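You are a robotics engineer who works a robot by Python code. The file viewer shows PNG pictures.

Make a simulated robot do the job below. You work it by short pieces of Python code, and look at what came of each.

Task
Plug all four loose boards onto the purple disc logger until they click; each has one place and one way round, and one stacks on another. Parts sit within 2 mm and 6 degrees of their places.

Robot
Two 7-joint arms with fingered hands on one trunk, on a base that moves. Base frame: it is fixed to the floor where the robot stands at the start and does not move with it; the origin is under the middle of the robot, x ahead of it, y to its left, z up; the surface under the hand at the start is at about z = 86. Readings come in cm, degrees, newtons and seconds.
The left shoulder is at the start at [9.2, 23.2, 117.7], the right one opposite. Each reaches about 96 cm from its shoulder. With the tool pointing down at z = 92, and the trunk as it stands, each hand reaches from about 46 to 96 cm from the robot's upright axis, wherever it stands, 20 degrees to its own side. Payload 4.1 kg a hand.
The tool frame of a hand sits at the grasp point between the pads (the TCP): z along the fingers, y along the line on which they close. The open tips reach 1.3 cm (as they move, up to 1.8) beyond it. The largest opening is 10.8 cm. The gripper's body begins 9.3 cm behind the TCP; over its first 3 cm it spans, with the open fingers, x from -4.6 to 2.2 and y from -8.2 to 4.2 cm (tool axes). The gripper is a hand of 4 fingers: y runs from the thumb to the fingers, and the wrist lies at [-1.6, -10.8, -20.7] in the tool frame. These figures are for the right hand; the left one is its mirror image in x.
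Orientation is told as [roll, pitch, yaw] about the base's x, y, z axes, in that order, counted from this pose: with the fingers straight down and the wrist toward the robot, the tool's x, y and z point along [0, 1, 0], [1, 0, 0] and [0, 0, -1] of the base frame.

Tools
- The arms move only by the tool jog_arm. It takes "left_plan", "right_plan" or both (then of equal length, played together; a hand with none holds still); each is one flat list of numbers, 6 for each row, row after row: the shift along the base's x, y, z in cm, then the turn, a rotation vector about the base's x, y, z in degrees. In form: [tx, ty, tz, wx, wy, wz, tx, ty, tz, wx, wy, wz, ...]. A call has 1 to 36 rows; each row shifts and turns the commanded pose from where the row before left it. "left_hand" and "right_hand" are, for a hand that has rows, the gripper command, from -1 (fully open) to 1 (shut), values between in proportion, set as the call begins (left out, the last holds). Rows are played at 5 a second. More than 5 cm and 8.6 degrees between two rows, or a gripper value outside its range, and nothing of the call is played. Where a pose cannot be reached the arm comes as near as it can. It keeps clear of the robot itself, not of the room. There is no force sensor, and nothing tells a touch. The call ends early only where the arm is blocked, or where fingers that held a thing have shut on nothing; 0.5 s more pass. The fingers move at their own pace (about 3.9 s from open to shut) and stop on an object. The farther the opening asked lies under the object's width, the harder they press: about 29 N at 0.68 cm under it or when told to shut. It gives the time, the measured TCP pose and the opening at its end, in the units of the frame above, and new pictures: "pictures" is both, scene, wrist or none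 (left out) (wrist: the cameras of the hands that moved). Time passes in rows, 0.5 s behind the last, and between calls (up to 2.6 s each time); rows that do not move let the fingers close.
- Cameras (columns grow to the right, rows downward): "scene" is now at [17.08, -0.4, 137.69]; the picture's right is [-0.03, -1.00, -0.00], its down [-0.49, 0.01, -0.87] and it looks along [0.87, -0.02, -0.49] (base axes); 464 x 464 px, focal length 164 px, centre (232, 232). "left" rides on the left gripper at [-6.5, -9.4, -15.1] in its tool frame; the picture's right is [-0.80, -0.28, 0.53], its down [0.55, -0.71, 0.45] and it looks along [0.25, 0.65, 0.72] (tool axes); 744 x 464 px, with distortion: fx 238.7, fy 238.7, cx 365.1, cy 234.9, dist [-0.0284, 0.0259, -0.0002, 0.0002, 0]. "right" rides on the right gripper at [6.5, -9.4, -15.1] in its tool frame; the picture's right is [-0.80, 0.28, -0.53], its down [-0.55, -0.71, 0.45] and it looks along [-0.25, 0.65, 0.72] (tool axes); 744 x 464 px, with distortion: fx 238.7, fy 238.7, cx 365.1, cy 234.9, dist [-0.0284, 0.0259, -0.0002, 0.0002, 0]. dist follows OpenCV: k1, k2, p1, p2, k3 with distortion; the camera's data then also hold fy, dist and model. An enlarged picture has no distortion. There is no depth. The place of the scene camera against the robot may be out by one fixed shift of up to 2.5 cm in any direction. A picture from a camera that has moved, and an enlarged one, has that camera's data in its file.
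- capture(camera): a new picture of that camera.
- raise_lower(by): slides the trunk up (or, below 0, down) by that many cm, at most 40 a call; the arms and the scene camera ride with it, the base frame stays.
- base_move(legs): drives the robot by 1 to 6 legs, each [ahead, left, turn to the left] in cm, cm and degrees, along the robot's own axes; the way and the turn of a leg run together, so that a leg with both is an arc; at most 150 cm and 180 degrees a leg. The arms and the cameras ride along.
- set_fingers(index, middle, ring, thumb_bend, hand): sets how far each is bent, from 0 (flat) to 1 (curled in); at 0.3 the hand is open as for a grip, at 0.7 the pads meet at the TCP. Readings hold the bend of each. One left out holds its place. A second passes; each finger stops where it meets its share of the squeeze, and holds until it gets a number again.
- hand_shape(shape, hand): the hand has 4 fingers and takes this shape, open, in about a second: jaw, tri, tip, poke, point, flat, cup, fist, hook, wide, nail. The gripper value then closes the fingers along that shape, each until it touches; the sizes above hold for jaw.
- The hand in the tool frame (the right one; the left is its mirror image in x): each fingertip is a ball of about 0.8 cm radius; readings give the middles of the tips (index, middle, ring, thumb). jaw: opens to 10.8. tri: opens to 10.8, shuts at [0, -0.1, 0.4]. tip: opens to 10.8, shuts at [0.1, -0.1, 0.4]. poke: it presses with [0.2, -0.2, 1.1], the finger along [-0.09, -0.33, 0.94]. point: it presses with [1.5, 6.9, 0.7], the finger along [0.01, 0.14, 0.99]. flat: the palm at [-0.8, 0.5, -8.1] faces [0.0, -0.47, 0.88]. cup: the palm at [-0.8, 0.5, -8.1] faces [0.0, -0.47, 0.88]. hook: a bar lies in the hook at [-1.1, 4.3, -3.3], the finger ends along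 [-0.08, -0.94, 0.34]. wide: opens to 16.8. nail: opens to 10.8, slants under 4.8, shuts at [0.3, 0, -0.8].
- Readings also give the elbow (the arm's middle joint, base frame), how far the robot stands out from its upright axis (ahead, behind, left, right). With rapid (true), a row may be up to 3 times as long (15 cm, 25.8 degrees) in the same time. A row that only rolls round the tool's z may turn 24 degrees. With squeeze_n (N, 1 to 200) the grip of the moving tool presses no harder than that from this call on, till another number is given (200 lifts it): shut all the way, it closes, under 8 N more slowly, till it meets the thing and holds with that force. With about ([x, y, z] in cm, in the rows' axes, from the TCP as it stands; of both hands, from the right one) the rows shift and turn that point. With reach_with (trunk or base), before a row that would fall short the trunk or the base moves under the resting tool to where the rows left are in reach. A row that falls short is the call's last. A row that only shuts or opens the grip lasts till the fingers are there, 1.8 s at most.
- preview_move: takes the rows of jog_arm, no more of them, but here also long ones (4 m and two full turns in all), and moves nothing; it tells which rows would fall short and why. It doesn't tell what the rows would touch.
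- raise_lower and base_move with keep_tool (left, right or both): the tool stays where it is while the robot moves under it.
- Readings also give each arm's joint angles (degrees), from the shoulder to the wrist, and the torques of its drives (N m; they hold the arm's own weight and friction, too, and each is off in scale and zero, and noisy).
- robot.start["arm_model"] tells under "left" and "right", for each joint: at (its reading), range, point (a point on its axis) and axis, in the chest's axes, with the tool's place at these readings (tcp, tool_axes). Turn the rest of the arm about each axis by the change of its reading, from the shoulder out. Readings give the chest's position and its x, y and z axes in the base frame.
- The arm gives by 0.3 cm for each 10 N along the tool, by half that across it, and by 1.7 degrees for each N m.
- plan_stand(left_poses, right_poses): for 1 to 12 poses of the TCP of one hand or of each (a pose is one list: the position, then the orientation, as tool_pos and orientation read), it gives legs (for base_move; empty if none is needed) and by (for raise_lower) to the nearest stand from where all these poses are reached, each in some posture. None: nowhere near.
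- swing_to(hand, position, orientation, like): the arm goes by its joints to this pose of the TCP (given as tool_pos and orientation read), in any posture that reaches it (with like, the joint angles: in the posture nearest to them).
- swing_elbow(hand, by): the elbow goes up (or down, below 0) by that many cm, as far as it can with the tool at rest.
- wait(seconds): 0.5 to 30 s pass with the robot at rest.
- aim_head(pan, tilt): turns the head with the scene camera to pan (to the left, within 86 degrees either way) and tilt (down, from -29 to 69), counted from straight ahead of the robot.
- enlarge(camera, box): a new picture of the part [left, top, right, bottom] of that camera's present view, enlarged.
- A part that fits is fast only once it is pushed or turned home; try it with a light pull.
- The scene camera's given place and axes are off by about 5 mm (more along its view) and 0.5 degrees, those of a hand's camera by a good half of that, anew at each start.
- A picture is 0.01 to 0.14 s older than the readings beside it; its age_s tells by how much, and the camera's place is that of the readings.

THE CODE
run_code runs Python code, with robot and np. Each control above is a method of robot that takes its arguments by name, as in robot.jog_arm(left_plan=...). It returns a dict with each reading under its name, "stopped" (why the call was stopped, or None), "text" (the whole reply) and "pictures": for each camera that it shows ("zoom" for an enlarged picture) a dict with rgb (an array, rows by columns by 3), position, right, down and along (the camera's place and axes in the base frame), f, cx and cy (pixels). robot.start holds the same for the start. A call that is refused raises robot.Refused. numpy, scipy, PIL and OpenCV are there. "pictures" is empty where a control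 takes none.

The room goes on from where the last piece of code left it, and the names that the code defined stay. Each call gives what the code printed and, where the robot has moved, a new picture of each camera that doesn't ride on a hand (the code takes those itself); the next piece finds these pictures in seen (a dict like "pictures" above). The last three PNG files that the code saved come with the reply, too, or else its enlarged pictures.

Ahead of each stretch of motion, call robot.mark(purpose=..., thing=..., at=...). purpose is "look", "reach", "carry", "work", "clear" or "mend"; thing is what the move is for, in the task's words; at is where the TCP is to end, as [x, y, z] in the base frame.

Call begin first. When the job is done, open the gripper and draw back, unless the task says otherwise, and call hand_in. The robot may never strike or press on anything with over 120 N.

Request:
begin()

```text
The code runs in /workdir/runs/start0.
t: 0.0
left_tool_pos: [46.54, 14.22, 118.44]
left_orientation: [0.0, 0.0, 0.0]
left_width: 10.77
left_shape: jaw
left_bend: [0.3, 0.3, 0.3, 0.3]
left_fingertips: [[-0.83, 6.09, 0.37], [0.95, 6.15, 0.36], [2.82, 6.19, -0.02], [0.67, -6.04, 0.17]]
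left_joint angles: [97.3, 67.1, -48.6, 121.6, -92.6, 101.6, -104.9]
left_joint torques: [17.69, 5.21, 8.57, -3.71, -0.08, -0.1, -0.17]
left_elbow: [35.14, 48.08, 131.07]
right_tool_pos: [50.74, -27.1, 113.57]
right_orientation: [0.1, 0.1, -0.1]
right_width: 10.81
right_shape: jaw
right_bend: [0.3, 0.3, 0.3, 0.3]
right_fingertips: [[0.89, 6.07, 0.48], [-0.98, 6.22, 0.41], [-2.79, 6.22, -0.06], [-0.69, -6.13, 0.21]]
right_joint angles: [63.6, 76.7, -21.8, 119.7, -100.7, 99.8, -128.2]
right_joint torques: [17.86, 8.51, 5.97, -2.52, 0.01, -0.55, 0.08]
right_elbow: [28.63, -56.27, 119.95]
trunk travel left (down, up): [-66.0, 28.0]
robot x, y, heading: [-0.25, -0.15, 0.3]
stands out: [58.9, 28.9, 55.6, 64.5]
chest position: [0.47, -0.09, 115.23]
chest axes: [[1.0, 0.0, -0.0036], [0.0, 1.0, 0.0005], [0.0036, -0.0005, 1.0]]
head pan, tilt: [-1.6, 28.8]
at 0 s; pictures: scene
```

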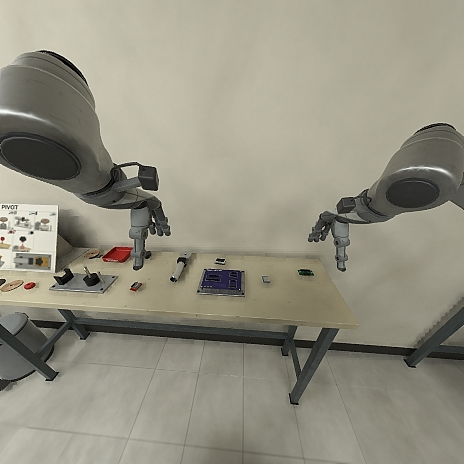

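```python
print(robot.start.keys())
print({k:v for k,v in robot.start['pictures']['scene'].items() if k!='rgb'})
r=robot.enlarge(camera='scene',box=[110,230,330,320])
print(r['text'])
r=robot.enlarge(camera='scene',box=[185,245,262,310])
print(r['text'])
r=robot.enlarge(camera='scene',box=[250,245,327,310])
print({k:v for k,v in r['pictures']['zoom'].items() if k!='rgb'})
print(robot.start['arm_model'])
```

```text
dict_keys(['stopped', 'text', 't', 'left_tool_pos', 'left_orientation', 'left_width', 'left_shape', 'left_bend', 'left_fingertips', 'left_joint angles', 'left_joint torques', 'left_elbow', 'right_tool_pos', 'right_orientation', 'right_width', 'right_shape', 'right_bend', 'right_fingertips', 'right_joint angles', 'right_joint torques', 'right_elbow', 'trunk travel left (down, up)', 'robot x, y, heading', 'stands out', 'chest position', 'chest axes', 'head pan, tilt', 'pictures', 'arm_model'])
{'position': array([ 17.08,  -0.4 , 137.69]), 'right': array([-2.810e-02, -9.996e-01, -4.000e-04]), 'down': array([-0.4853,  0.014 , -0.8742]), 'along': array([ 0.8739, -0.0243, -0.4855]), 'f': 163.7, 'cx': 232.0, 'cy': 232.0, 'age_s': 0.032}
2.11 times; it has an f, cx and cy of its own
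6.03 times; it has an f, cx and cy of its own
{'position': array([ 17.08,  -0.4 , 137.69]), 'right': array([-2.810e-02, -9.996e-01, -4.000e-04]), 'down': array([-0.4853,  0.014 , -0.8742]), 'along': array([ 0.8739, -0.0243, -0.4855]), 'f': 986.4, 'cx': -108.5, 'cy': -42.2, 'age_s': 0.032}
{'left': {'at': [97.26, 67.13, -48.62, 121.55, -92.63, 101.57, -104.93], 'range': [[-66.0, 170.0], [-23.0, 147.0], [-147.0, 147.0], [2.0, 144.0], [-164.0, 164.0], [-115.0, 115.0], [-172.0, 172.0]], 'point': [[6.59, 16.63, 0.04], [8.74, 23.26, 2.39], [16.06, 31.39, 5.9], [34.67, 48.21, 15.85], [38.01, 39.0, 20.89], [34.78, 16.07, 24.1], [38.12, 16.07, 19.73]], 'axis': [[0.0011, -0.9555, -0.295], [-0.1297, -0.2926, 0.9474], [-0.6374, -0.7073, -0.3057], [0.5995, -0.2058, -0.7735], [-0.0791, 0.9464, -0.3131], [0.7681, 0.2581, 0.586], [-0.6066, 0.0004, 0.795]], 'slides': [False, False, False, False, False, False, False], 'tcp': [45.73, 14.44, 3.47], 'tool_axes': [[-0.0002, 1.0, -0.0006], [1.0, 0.0002, 0.006], [0.006, -0.0006, -1.0]]}, 'right': {'at': [63.61, 76.66, -21.84, 119.74, -100.7, 99.85, -128.16], 'range': [[-66.0, 170.0], [-23.0, 147.0], [-147.0, 147.0], [2.0, 144.0], [-164.0, 164.0], [-115.0, 115.0], [-172.0, 172.0]], 'point': [[6.59, -16.5, 0.06], [8.53, -23.51, 1.23], [13.76, -33.72, 1.7], [28.15, -56.35, 4.7], [34.5, -50.0, 11.09], [38.95, -28.58, 19.31], [42.29, -28.58, 14.94]], 'axis': [[-0.0011, -0.9552, 0.296], [-0.4415, -0.2652, -0.8572], [0.4549, -0.8896, 0.0409], [-0.5537, -0.2466, 0.7954], [0.38, 0.7751, 0.5048], [-0.6253, 0.6174, -0.4773], [0.6066, -0.0003, -0.795]], 'slides': [False, False, False, False, False, False, False], 'tcp': [49.9, -26.97, -1.32], 'tool_axes': [[-0.0003, 1.0, -0.0006], [1.0, 0.0003, 0.006], [0.006, -0.0005, -1.0]]}}
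at 0 s; pictures: 002_zoom.png, 003_zoom.png, 004_zoom.png
```

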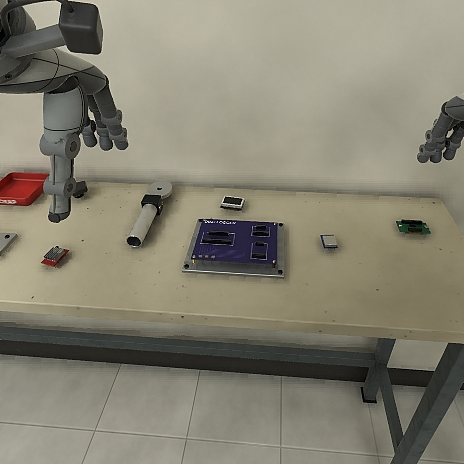

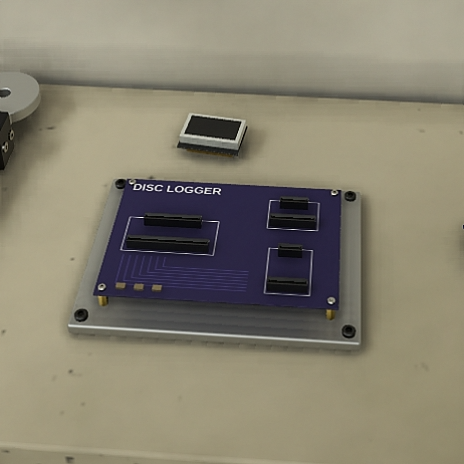

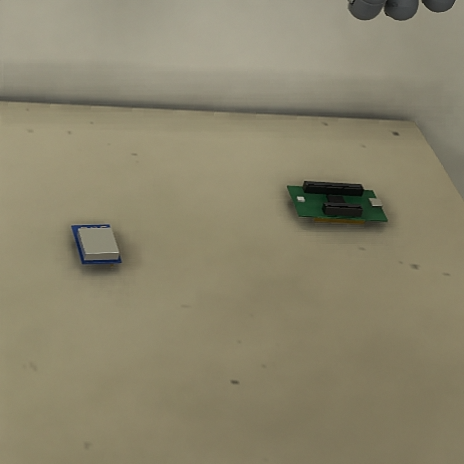

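```python
from PIL import Image
import cv2
def save(p,name,scale=1):
    im=Image.fromarray(np.asarray(p['rgb'] if isinstance(p,dict) else p).astype(np.uint8))
    if scale!=1: im=im.resize((int(im.width*scale),int(im.height*scale)),Image.LANCZOS)
    im.save(name)
def meta(p): return {k:v for k,v in p.items() if k!='rgb'}
L=robot.capture(camera='left')['pictures']['left']; R=robot.capture(camera='right')['pictures']['right']
print(meta(L)); print(meta(R))
save(L,'L.png',1.5); save(R,'R.png',1.5)
z=robot.enlarge(camera='scene',box=[110,245,187,322])['pictures']['zoom']; save(z,'z.png',2)
```

```text
{'position': array([ 37.24,   7.83, 133.58]), 'right': array([-0.2822, -0.7986, -0.5316]), 'down': array([-0.707 ,  0.5477, -0.4475]), 'along': array([ 0.6485,  0.2496, -0.7192]), 'f': 238.7, 'cx': 365.1, 'cy': 234.9, 'fy': 238.7, 'dist': array([-0.0284,  0.0259, -0.0002,  0.0002,  0.    ]), 'model': 'radial', 'age_s': 0.035}
{'position': array([ 41.36, -20.57, 128.8 ]), 'right': array([ 0.2839, -0.798 ,  0.5315]), 'down': array([-0.7057, -0.5492, -0.4477]), 'along': array([ 0.6491, -0.248 , -0.7191]), 'f': 238.7, 'cx': 365.1, 'cy': 234.9, 'fy': 238.7, 'dist': array([-0.0284,  0.0259, -0.0002,  0.0002,  0.    ]), 'model': 'radial', 'age_s': 0.028}
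at 0 s; pictures: L.png, R.png, z.png
```

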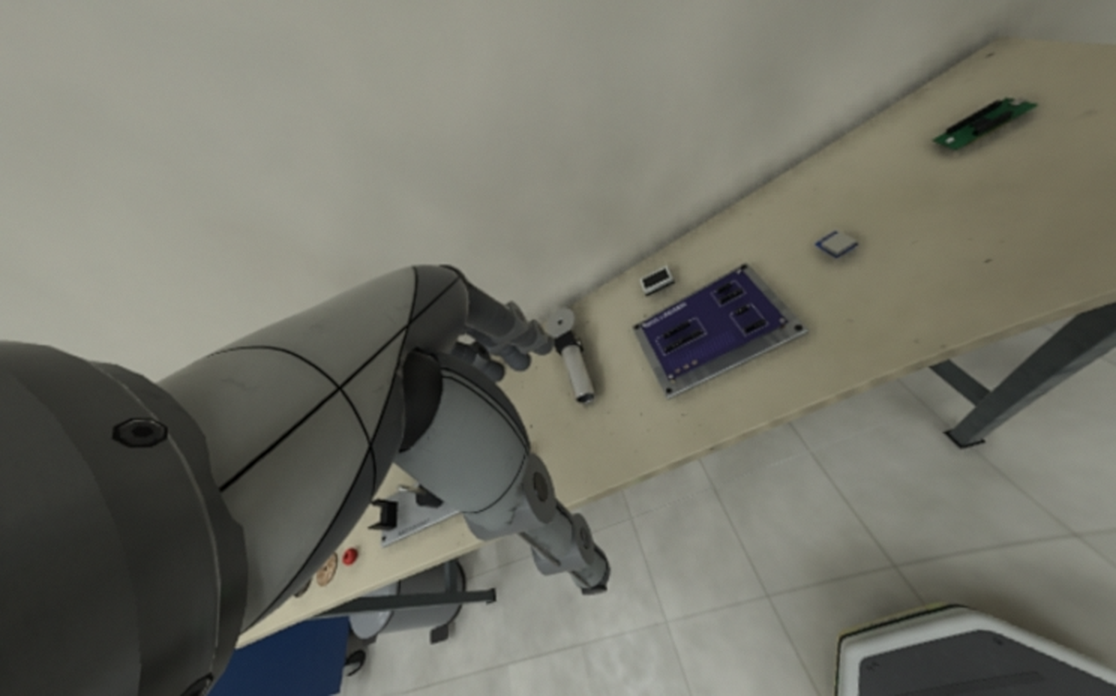

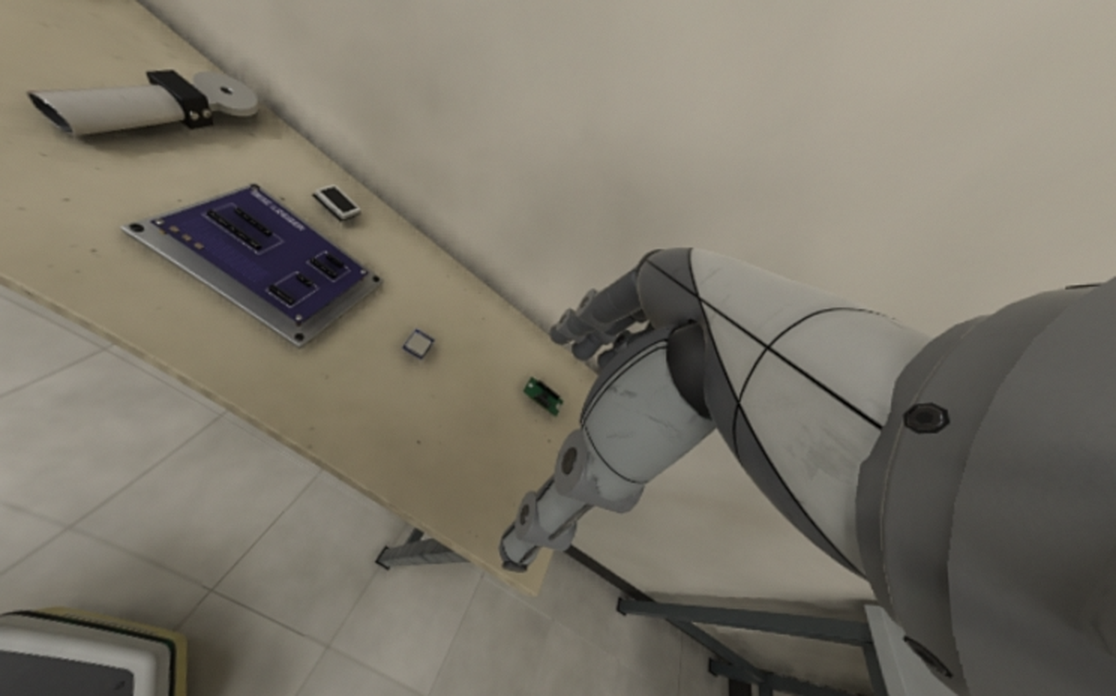

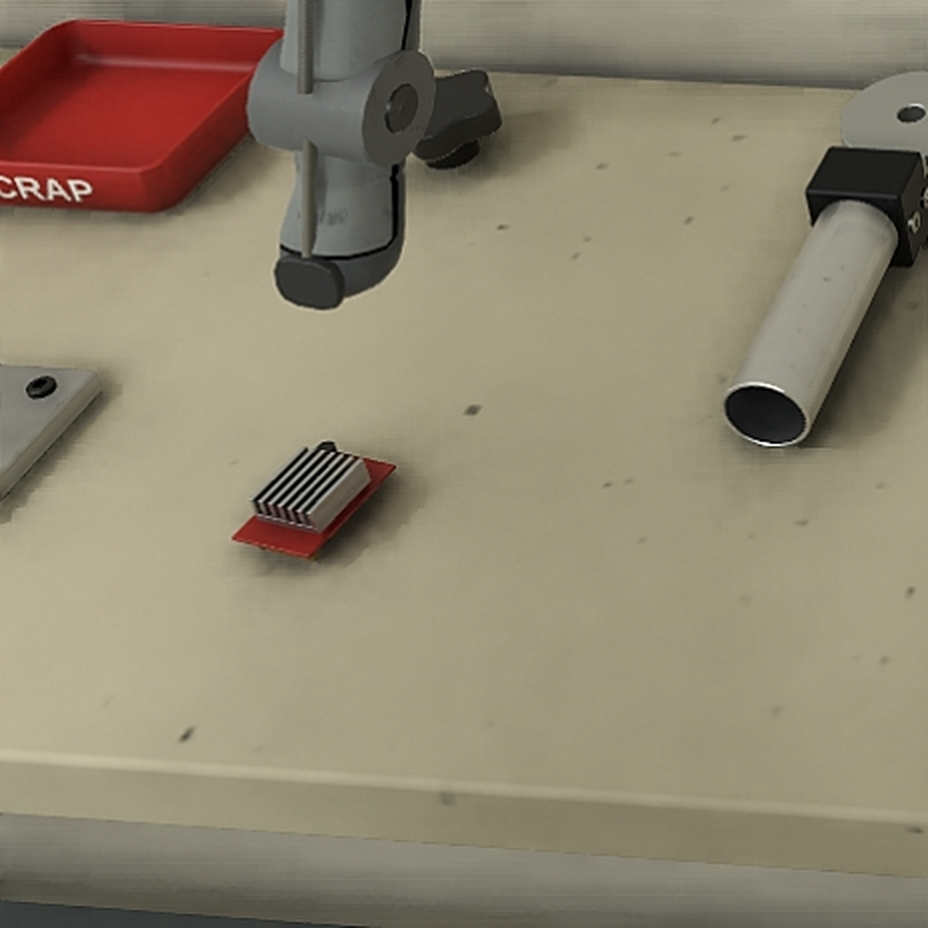

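```python
def zoom(cam,c,half):
    box=[int(round(c[0]-half)),int(round(c[1]-half)),int(round(c[0]+half)),int(round(c[1]+half))]
    r=robot.enlarge(camera=cam,box=box)
    return r['pictures']['zoom']
P={}
P['R_main']=zoom('right',(170,175),95)
P['L_main']=zoom('left',(480,220),65)
P['S_main']=zoom('scene',(222,280),32)
for k in P: print(k,P[k]['rgb'].shape,meta(P[k])); save(P[k],k+'.png',2)
```

```text
R_main (462, 744, 3) {'position': array([ 41.36, -20.57, 128.8 ]), 'right': array([ 0.2839, -0.798 ,  0.5315]), 'down': array([-0.7057, -0.5492, -0.4477]), 'along': array([ 0.6491, -0.248 , -0.7191]), 'f': 575.7, 'cx': 838.5, 'cy': 376.4, 'age_s': 0.028}
L_main (462, 744, 3) {'position': array([ 37.24,   7.83, 133.58]), 'right': array([-0.2822, -0.7986, -0.5316]), 'down': array([-0.707 ,  0.5477, -0.4475]), 'along': array([ 0.6485,  0.2496, -0.7192]), 'f': 841.9, 'cx': -35.8, 'cy': 283.5, 'age_s': 0.035}
S_main (464, 464, 3) {'position': array([ 17.08,  -0.4 , 137.69]), 'right': array([-2.810e-02, -9.996e-01, -4.000e-04]), 'down': array([-0.4853,  0.014 , -0.8742]), 'along': array([ 0.8739, -0.0243, -0.4855]), 'f': 1186.8, 'cx': 304.5, 'cy': -116.0, 'age_s': 0.032}
at 0 s; pictures: R_main.png, L_main.png, S_main.png
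```

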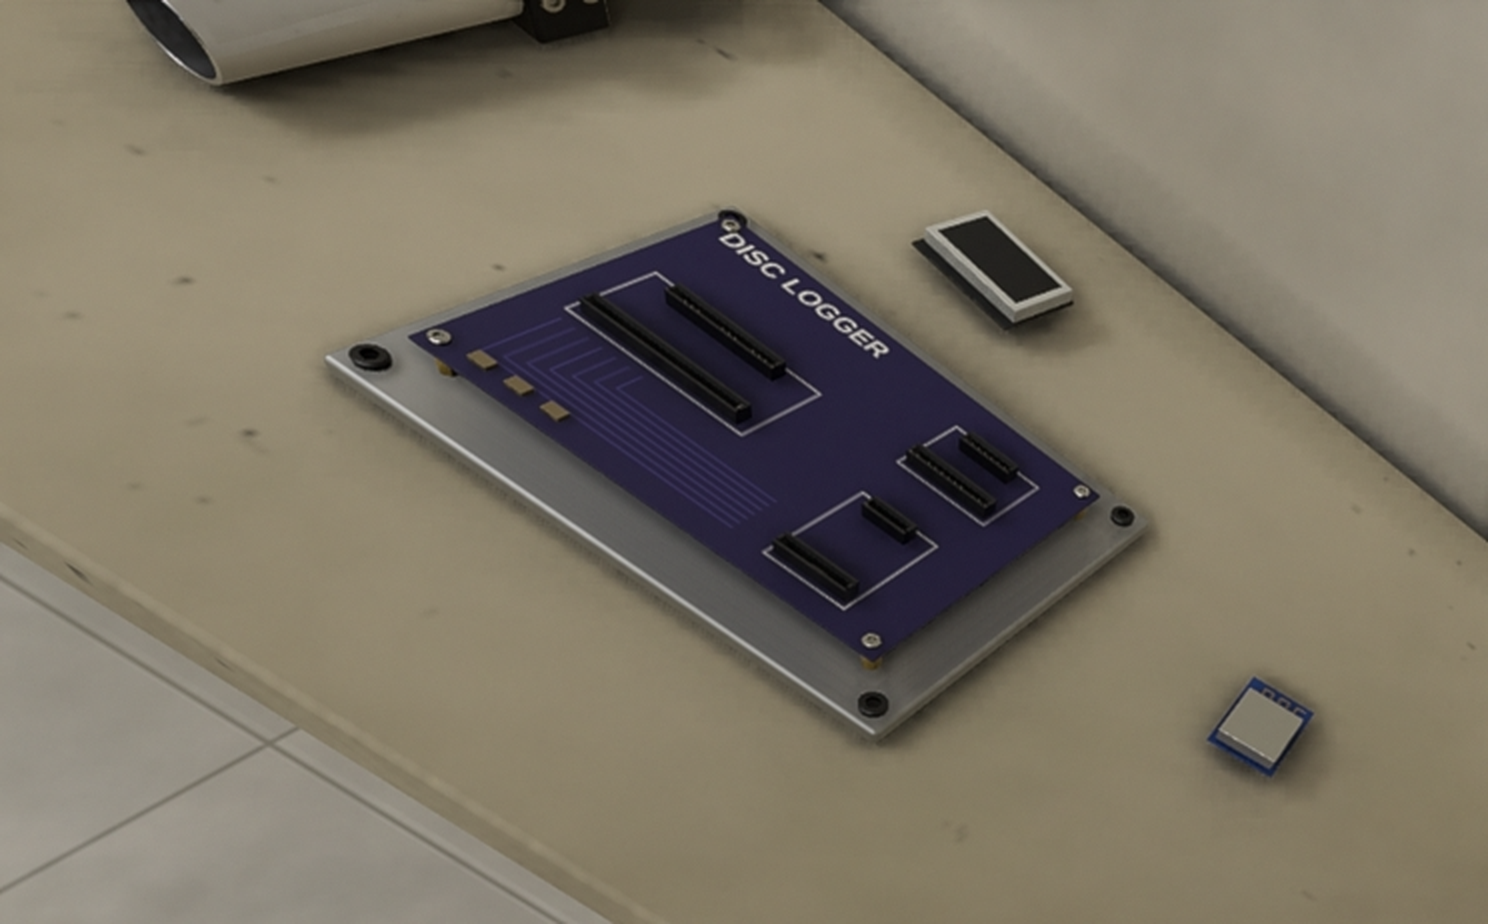

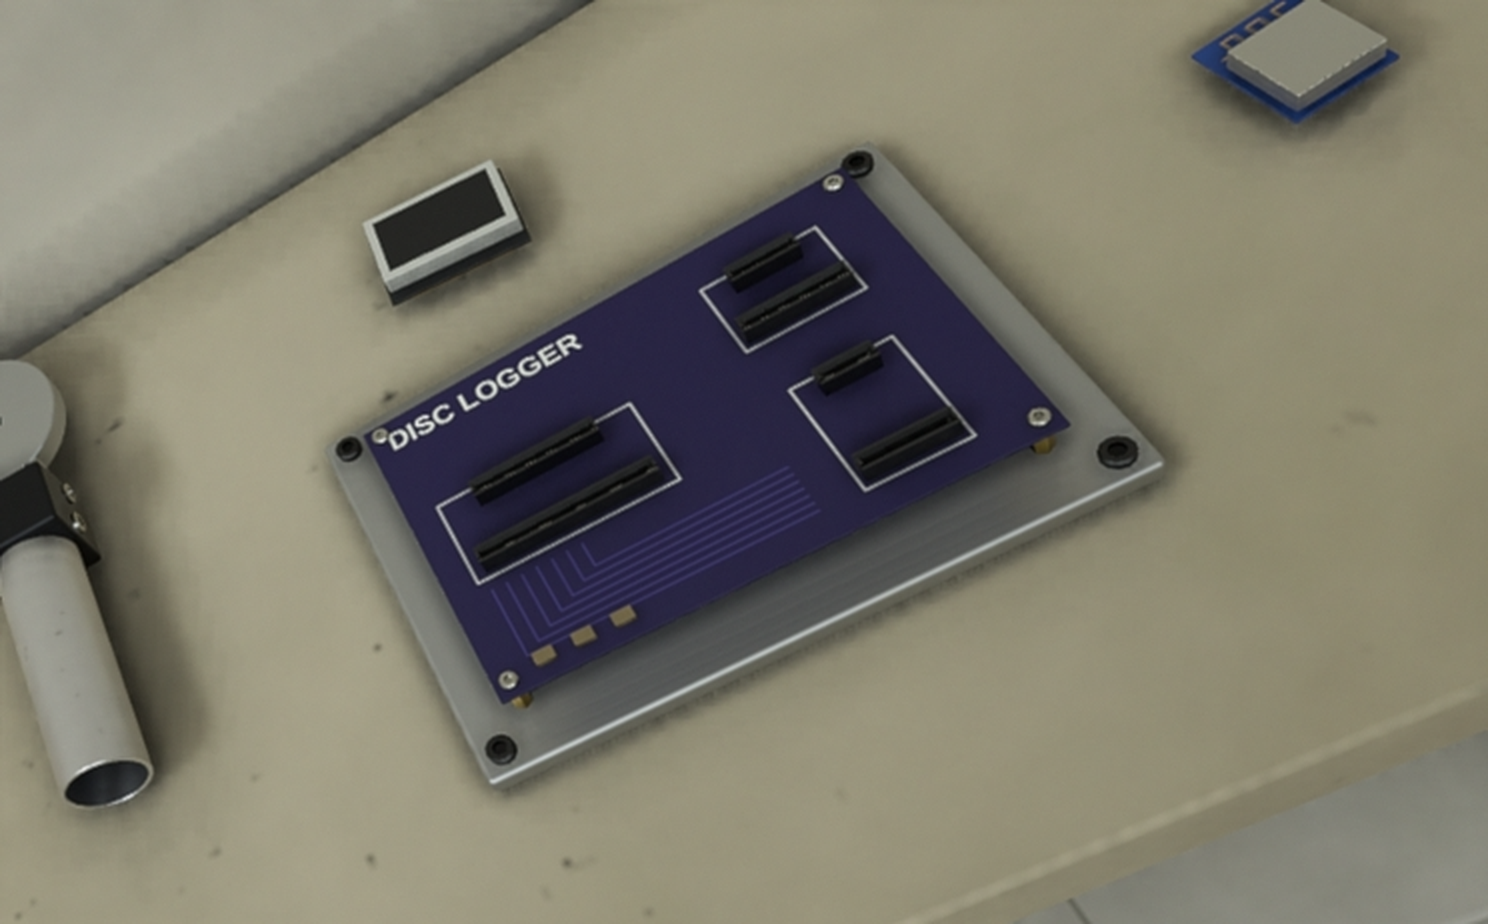

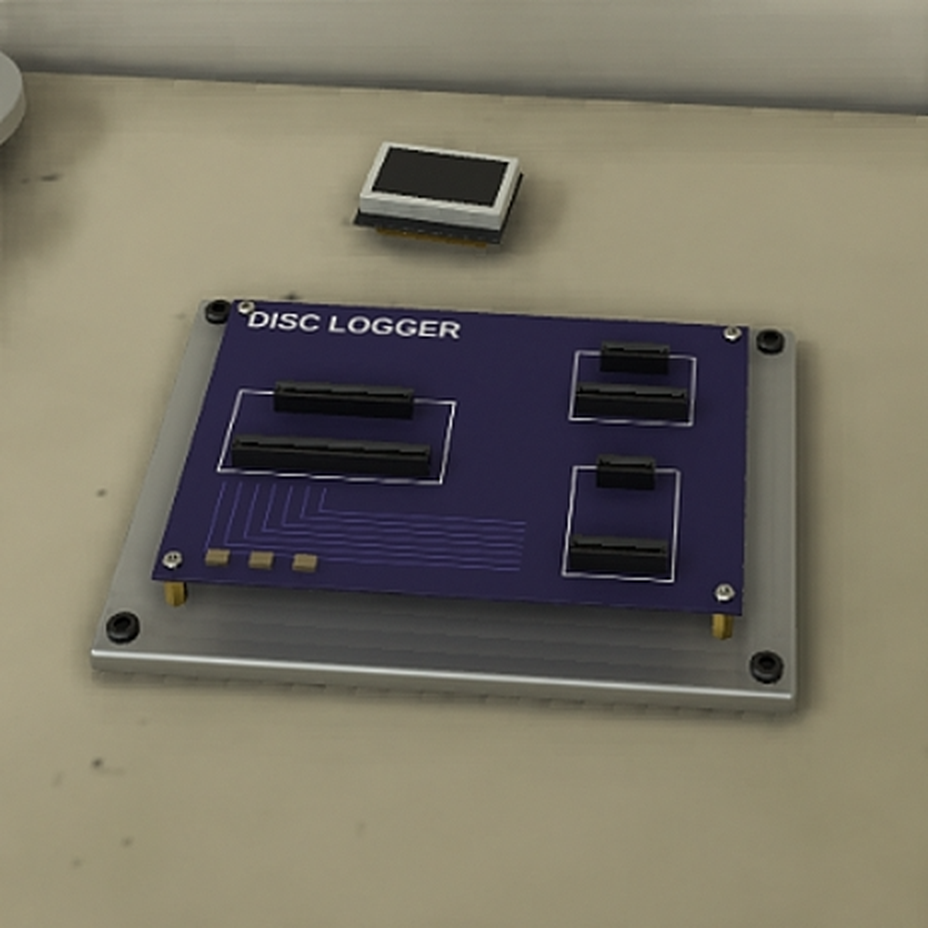

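```python
from scipy.optimize import least_squares
from scipy.spatial.transform import Rotation as Rot
np.set_printoptions(precision=2,suppress=True,linewidth=160)
def ray(p,uv,s=1):
    u,v=np.array(uv,float)/s
    if 'dist' in p:
        K=np.array([[p['f'],0,p['cx']],[0,p.get('fy',p['f']),p['cy']],[0,0,1]])
        x,y=cv2.undistortPoints(np.array([[[u,v]]]),K,np.array(p['dist']))[0,0]
    else: x,y=(u-p['cx'])/p['f'],(v-p['cy'])/p['f']
    d=x*np.array(p['right'])+y*np.array(p['down'])+np.array(p['along'])
    return np.array(p['position'],float),d/np.linalg.norm(d)
def proj(p,X,s=1):
    d=np.atleast_2d(np.array(X,float))-p['position']
    z=d@p['along']; x=d@p['right']/z; y=d@p['down']/z
    if 'dist' in p:
        k1,k2,p1,p2,k3=p['dist']; r2=x*x+y*y; g=1+k1*r2+k2*r2*r2
        x,y=x*g+2*p1*x*y+p2*(r2+2*x*x),y*g+p1*(r2+2*y*y)+2*p2*x*y
    return np.squeeze(np.stack([p['cx']+p['f']*x,p['cy']+p['f']*y],-1))*s
def tri(rs):
    A=np.zeros((3,3));b=np.zeros(3)
    for o,d in rs:
        M=np.eye(3)-np.outer(d,d);A+=M;b+=M@o
    X=np.linalg.solve(A,b)
    return X,np.array([np.linalg.norm(np.cross(X-o,d)) for o,d in rs])
def onz(p,uv,z,s=1):
    o,d=ray(p,uv,s); return o+d*(z-o[2])/d[2]
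obs0={'sFL':[(731,225),(379,436),(245,307)],'sFR':[(1081,491),(833,182),(732,333)],'sNL':[(438,336),(508,680),(172,559)],'sNR':[(871,640),(1039,416),(724,592)],
'AFL':[(656,272),(437,508),(240,390)],'AFR':[(821,394),(631,403),(456,402)],'ANR':[(742,434),(681,479),(442,483)],'ANL':[(566,308),(479,584),(218,470)],
'BFL':[(957,427),(699,291),(575,352)],'BFR':[(1038,488),(816,227),(695,358)],'BNR':[(983,524),(867,288),(692,424)],'BNL':[(897,461),(747,352),(570,418)],
'CFL':[(863,492),(789,390),(574,467)],'CFR':[(937,547),(892,336),(679,471)],'CNR':[(844,609),(976,435),(673,581)],'CNL':[(763,552),(866,490),(562,575)]}
for k,v in obs0.items():
    rs=[ray(P[n],uv,2) for n,uv in zip(['R_main','L_main','S_main'],v)]
    print(k,*tri(rs[:2]),*tri(rs))
P['R_green']=zoom('right',(362,264),30);P['L_green']=zoom('left',(657,83),35);P['S_green']=zoom('scene',(306,273),16)
for k in ['R_green','L_green','S_green']: save(P[k],k+'.png',2)
```

```text
sFL [72.38  7.45 88.13] [0.49 0.49] [72.77  8.16 87.78] [0.55 0.92 1.07]
sFR [70.78 -7.52 88.39] [0.46 0.46] [71.11 -6.86 88.05] [0.67 0.92 1.26]
sNL [62.36  8.4  88.16] [0.5 0.5] [62.6   9.06 87.96] [0.55 0.91 1.05]
sNR [60.9  -6.57 88.32] [0.49 0.49] [61.11 -5.9  88.1 ] [0.67 0.94 1.25]
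AFL [68.88  7.25 88.  ] [0.51 0.51] [69.2   7.94 87.73] [0.56 0.93 1.08]
AFR [68.22  0.84 88.11] [0.5 0.5] [68.53  1.51 87.82] [0.61 0.93 1.14]
ANR [65.09  1.17 88.11] [0.52 0.52] [65.36  1.83 87.84] [0.61 0.93 1.12]
ANL [65.71  7.52 88.01] [0.51 0.51] [66.    8.2  87.77] [0.56 0.93 1.08]
BFL [70.36 -2.77 88.04] [0.47 0.47] [70.69 -2.08 87.71] [0.64 0.94 1.23]
BFR [69.92 -6.34 88.18] [0.48 0.48] [70.23 -5.68 87.86] [0.67 0.93 1.24]
BNR [67.16 -6.06 88.21] [0.5 0.5] [67.44 -5.4  87.93] [0.67 0.94 1.22]
BNL [67.51 -2.52 88.17] [0.5 0.5] [67.81 -1.85 87.87] [0.64 0.93 1.19]
CFL [65.69 -2.64 88.11] [0.49 0.49] [65.98 -1.96 87.8 ] [0.64 0.94 1.2 ]
CFR [65.4 -5.6 88.1] [0.48 0.48] [65.66 -4.93 87.86] [0.66 0.92 1.23]
CNR [61.45 -5.22 88.14] [0.49 0.49] [61.67 -4.55 87.91] [0.66 0.93 1.22]
CNL [61.72 -2.27 88.13] [0.49 0.49] [61.96 -1.58 87.88] [0.64 0.95 1.22]
at 0 s; pictures: R_green.png, L_green.png, S_green.png
```

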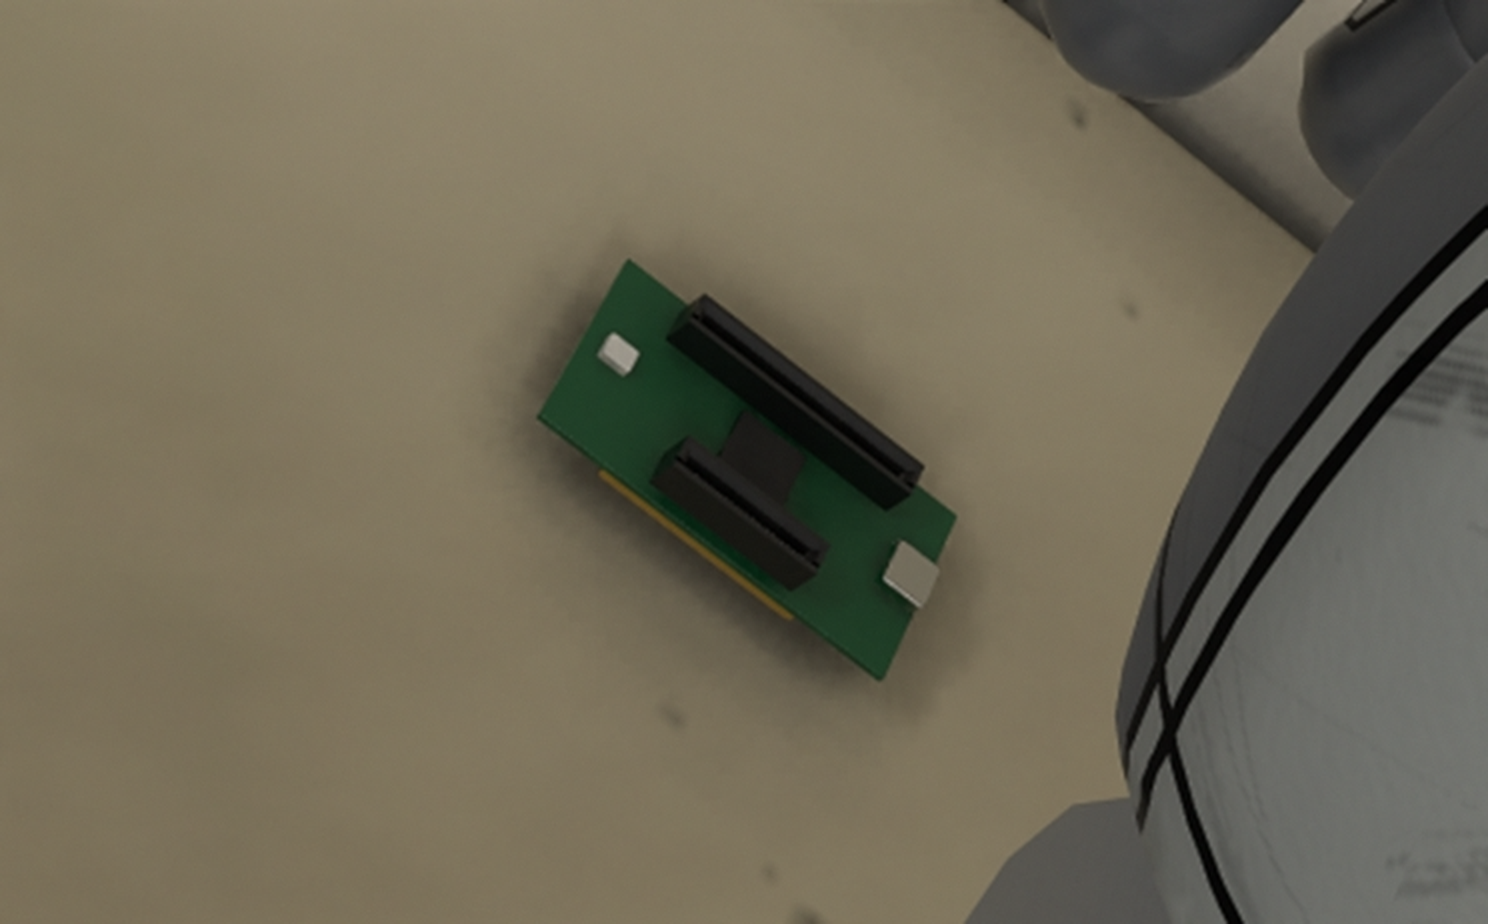

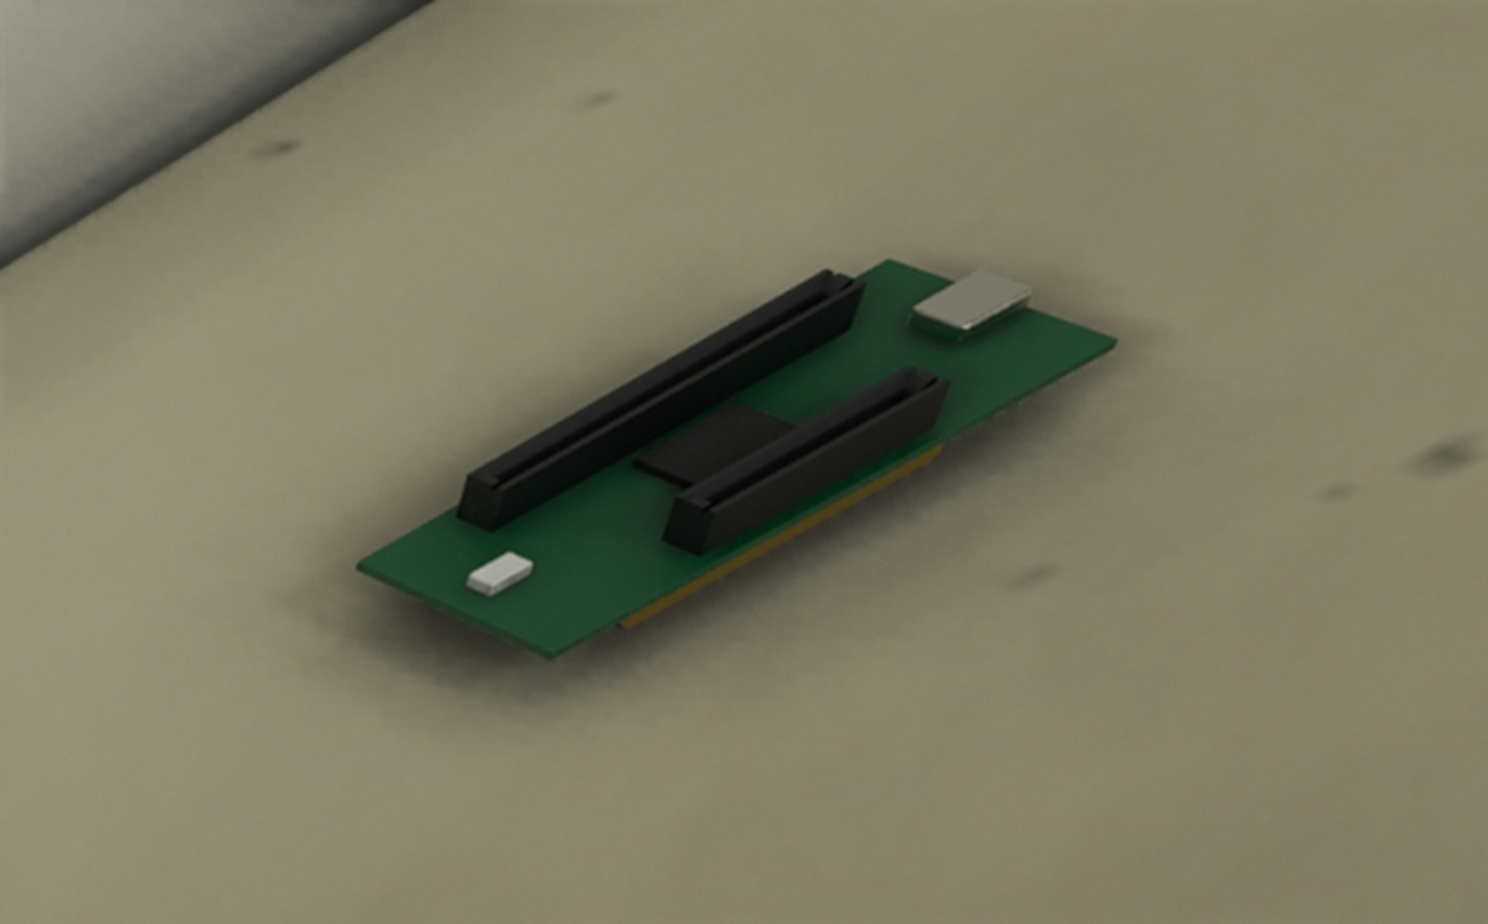

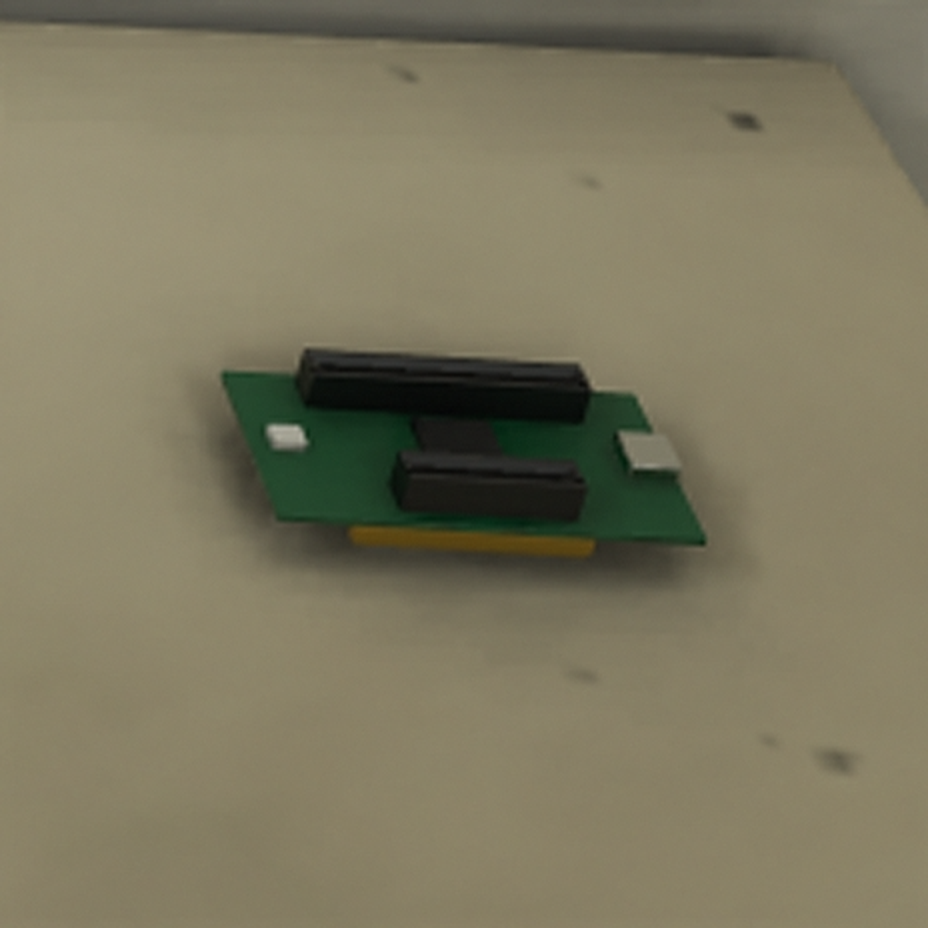

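```python
P['S_disp']=zoom('scene',(220,267),10);P['S_blue']=zoom('scene',(266,286),10);P['S_red']=zoom('scene',(136,287),11)
for k in ['S_disp','S_blue','S_red']: save(P[k],k+'.png',2); print(meta(P[k]))
```

```text
{'position': array([ 17.08,  -0.4 , 137.69]), 'right': array([-0.03, -1.  , -0.  ]), 'down': array([-0.49,  0.01, -0.87]), 'along': array([ 0.87, -0.02, -0.49]), 'f': 2619.1, 'cx': 424.0, 'cy': -328.0, 'age_s': 0.032}
{'position': array([ 17.08,  -0.4 , 137.69]), 'right': array([-0.03, -1.  , -0.  ]), 'down': array([-0.49,  0.01, -0.87]), 'along': array([ 0.87, -0.02, -0.49]), 'f': 2619.1, 'cx': -312.0, 'cy': -632.0, 'age_s': 0.032}
{'position': array([ 17.08,  -0.4 , 137.69]), 'right': array([-0.03, -1.  , -0.  ]), 'down': array([-0.49,  0.01, -0.87]), 'along': array([ 0.87, -0.02, -0.49]), 'f': 2619.1, 'cx': 1768.0, 'cy': -648.0, 'age_s': 0.032}
at 0 s; pictures: S_disp.png, S_blue.png, S_red.png
```

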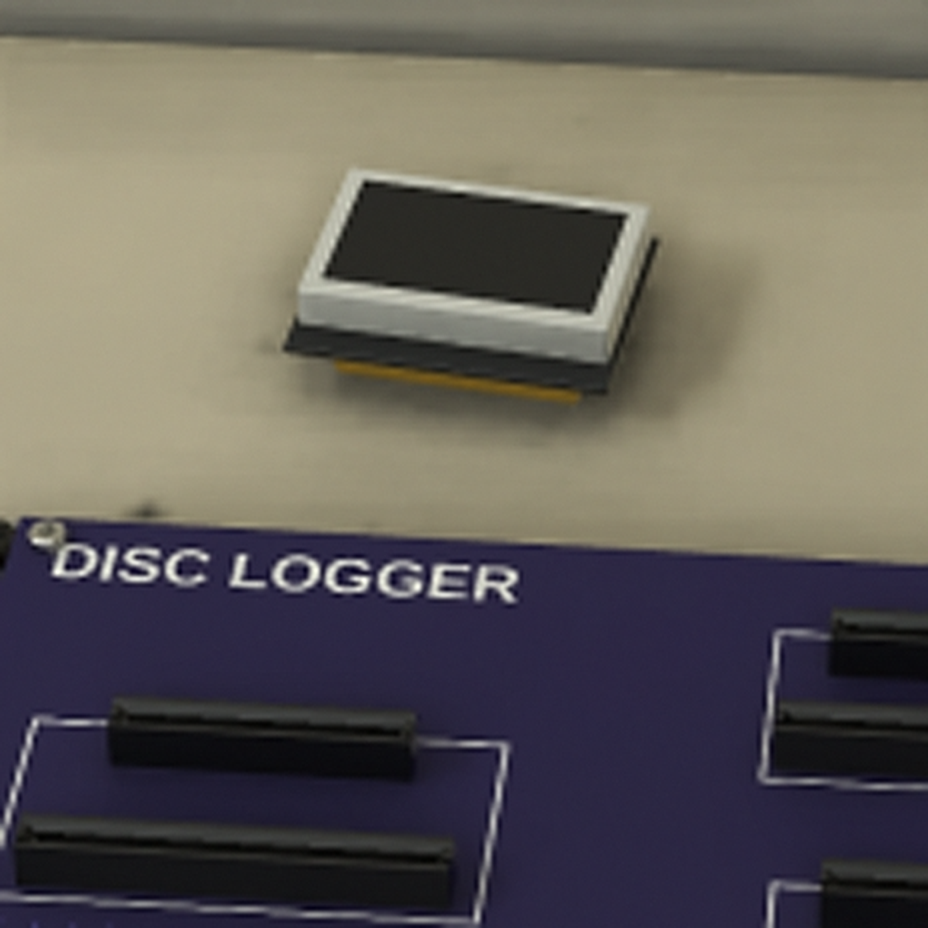

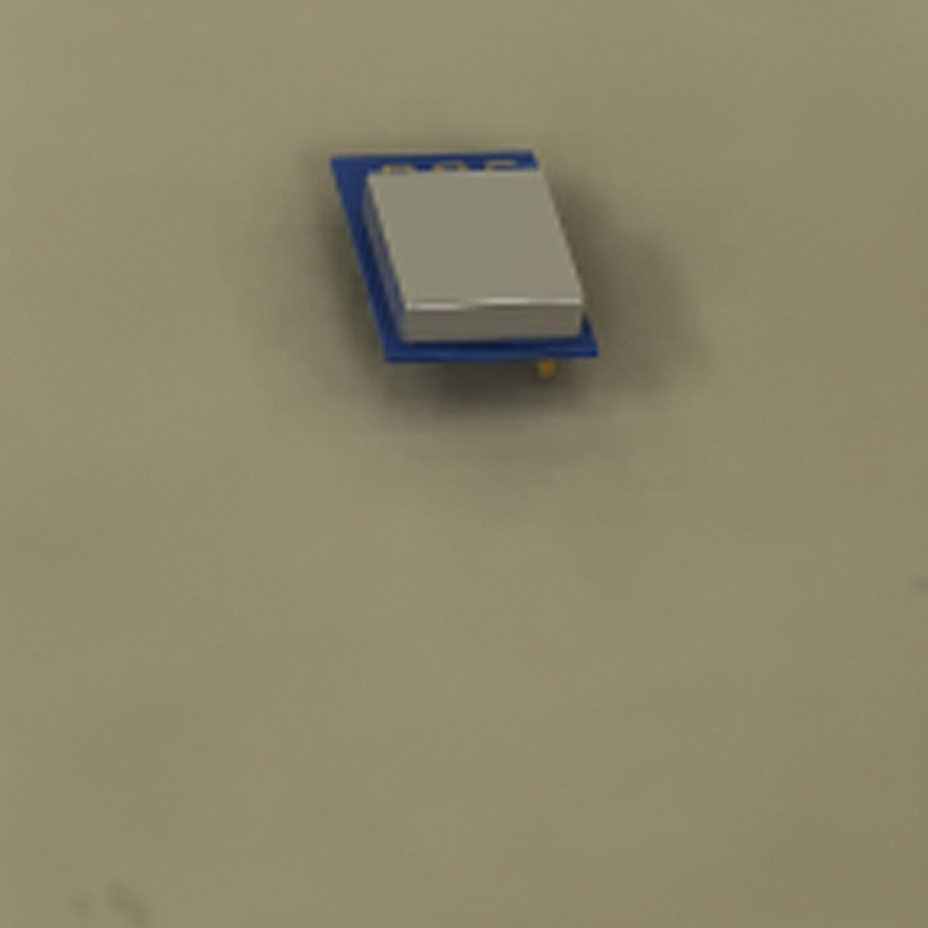

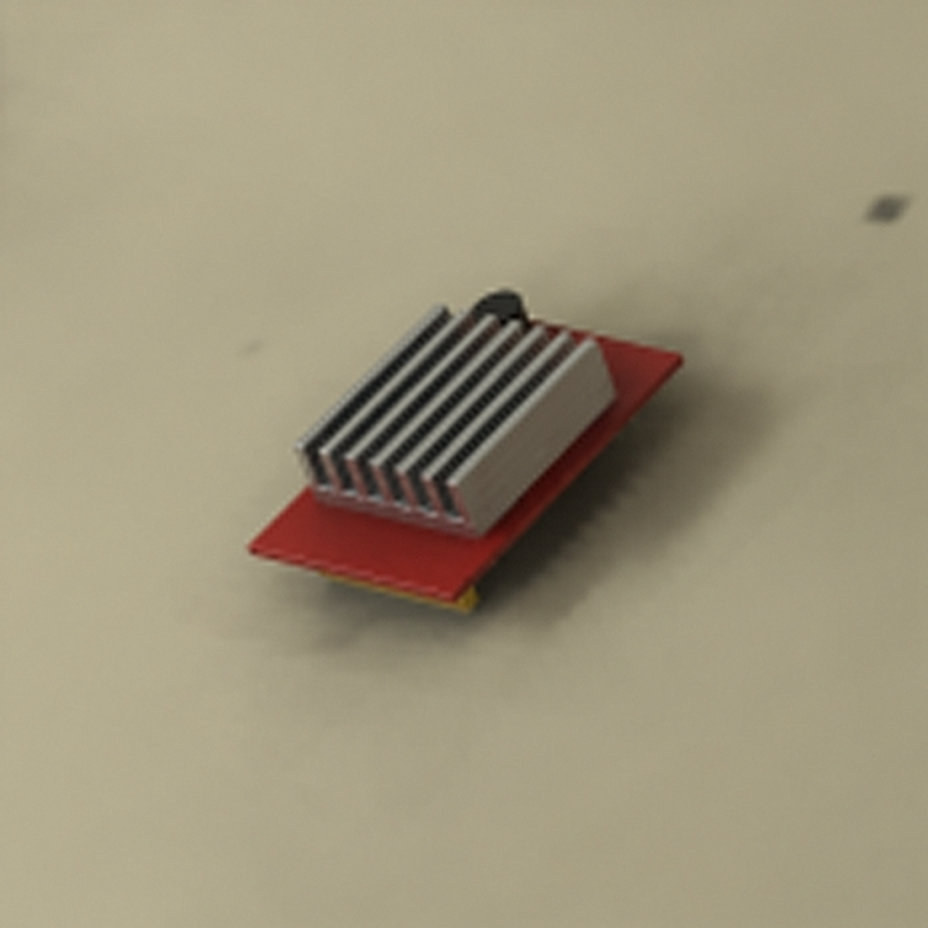

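```python
P['R_blue']=zoom('right',(279,229),24);P['L_blue']=zoom('left',(558,162),24)
P['R_disp']=zoom('right',(225,135),24);P['L_disp']=zoom('left',(438,186),24)
def montage(ps,name,cols=2,scale=1):
    ims=[np.asarray(p['rgb'] if isinstance(p,dict) else p).astype(np.uint8) for p in ps]
    h=max(i.shape[0] for i in ims);w=max(i.shape[1] for i in ims)
    rows=(len(ims)+cols-1)//cols
    M=np.zeros((rows*h,cols*w,3),np.uint8)
    for k,i in enumerate(ims): M[k//cols*h:k//cols*h+i.shape[0],k%cols*w:k%cols*w+i.shape[1]]=i
    save(M,name,scale)
montage([P['R_blue'],P['L_blue'],P['R_disp'],P['L_disp']],'m1.png')
P['R_hand']=zoom('right',(380,290),110); save(P['R_hand'],'m2.png',2)
P['S_rhand']=zoom('scene',(335,240),38);P['S_lhand']=zoom('scene',(148,238),38); montage([P['S_lhand'],P['S_rhand']],'m3.png',2,1.6)
```

```text
at 0 s; pictures: m1.png, m2.png, m3.png
```

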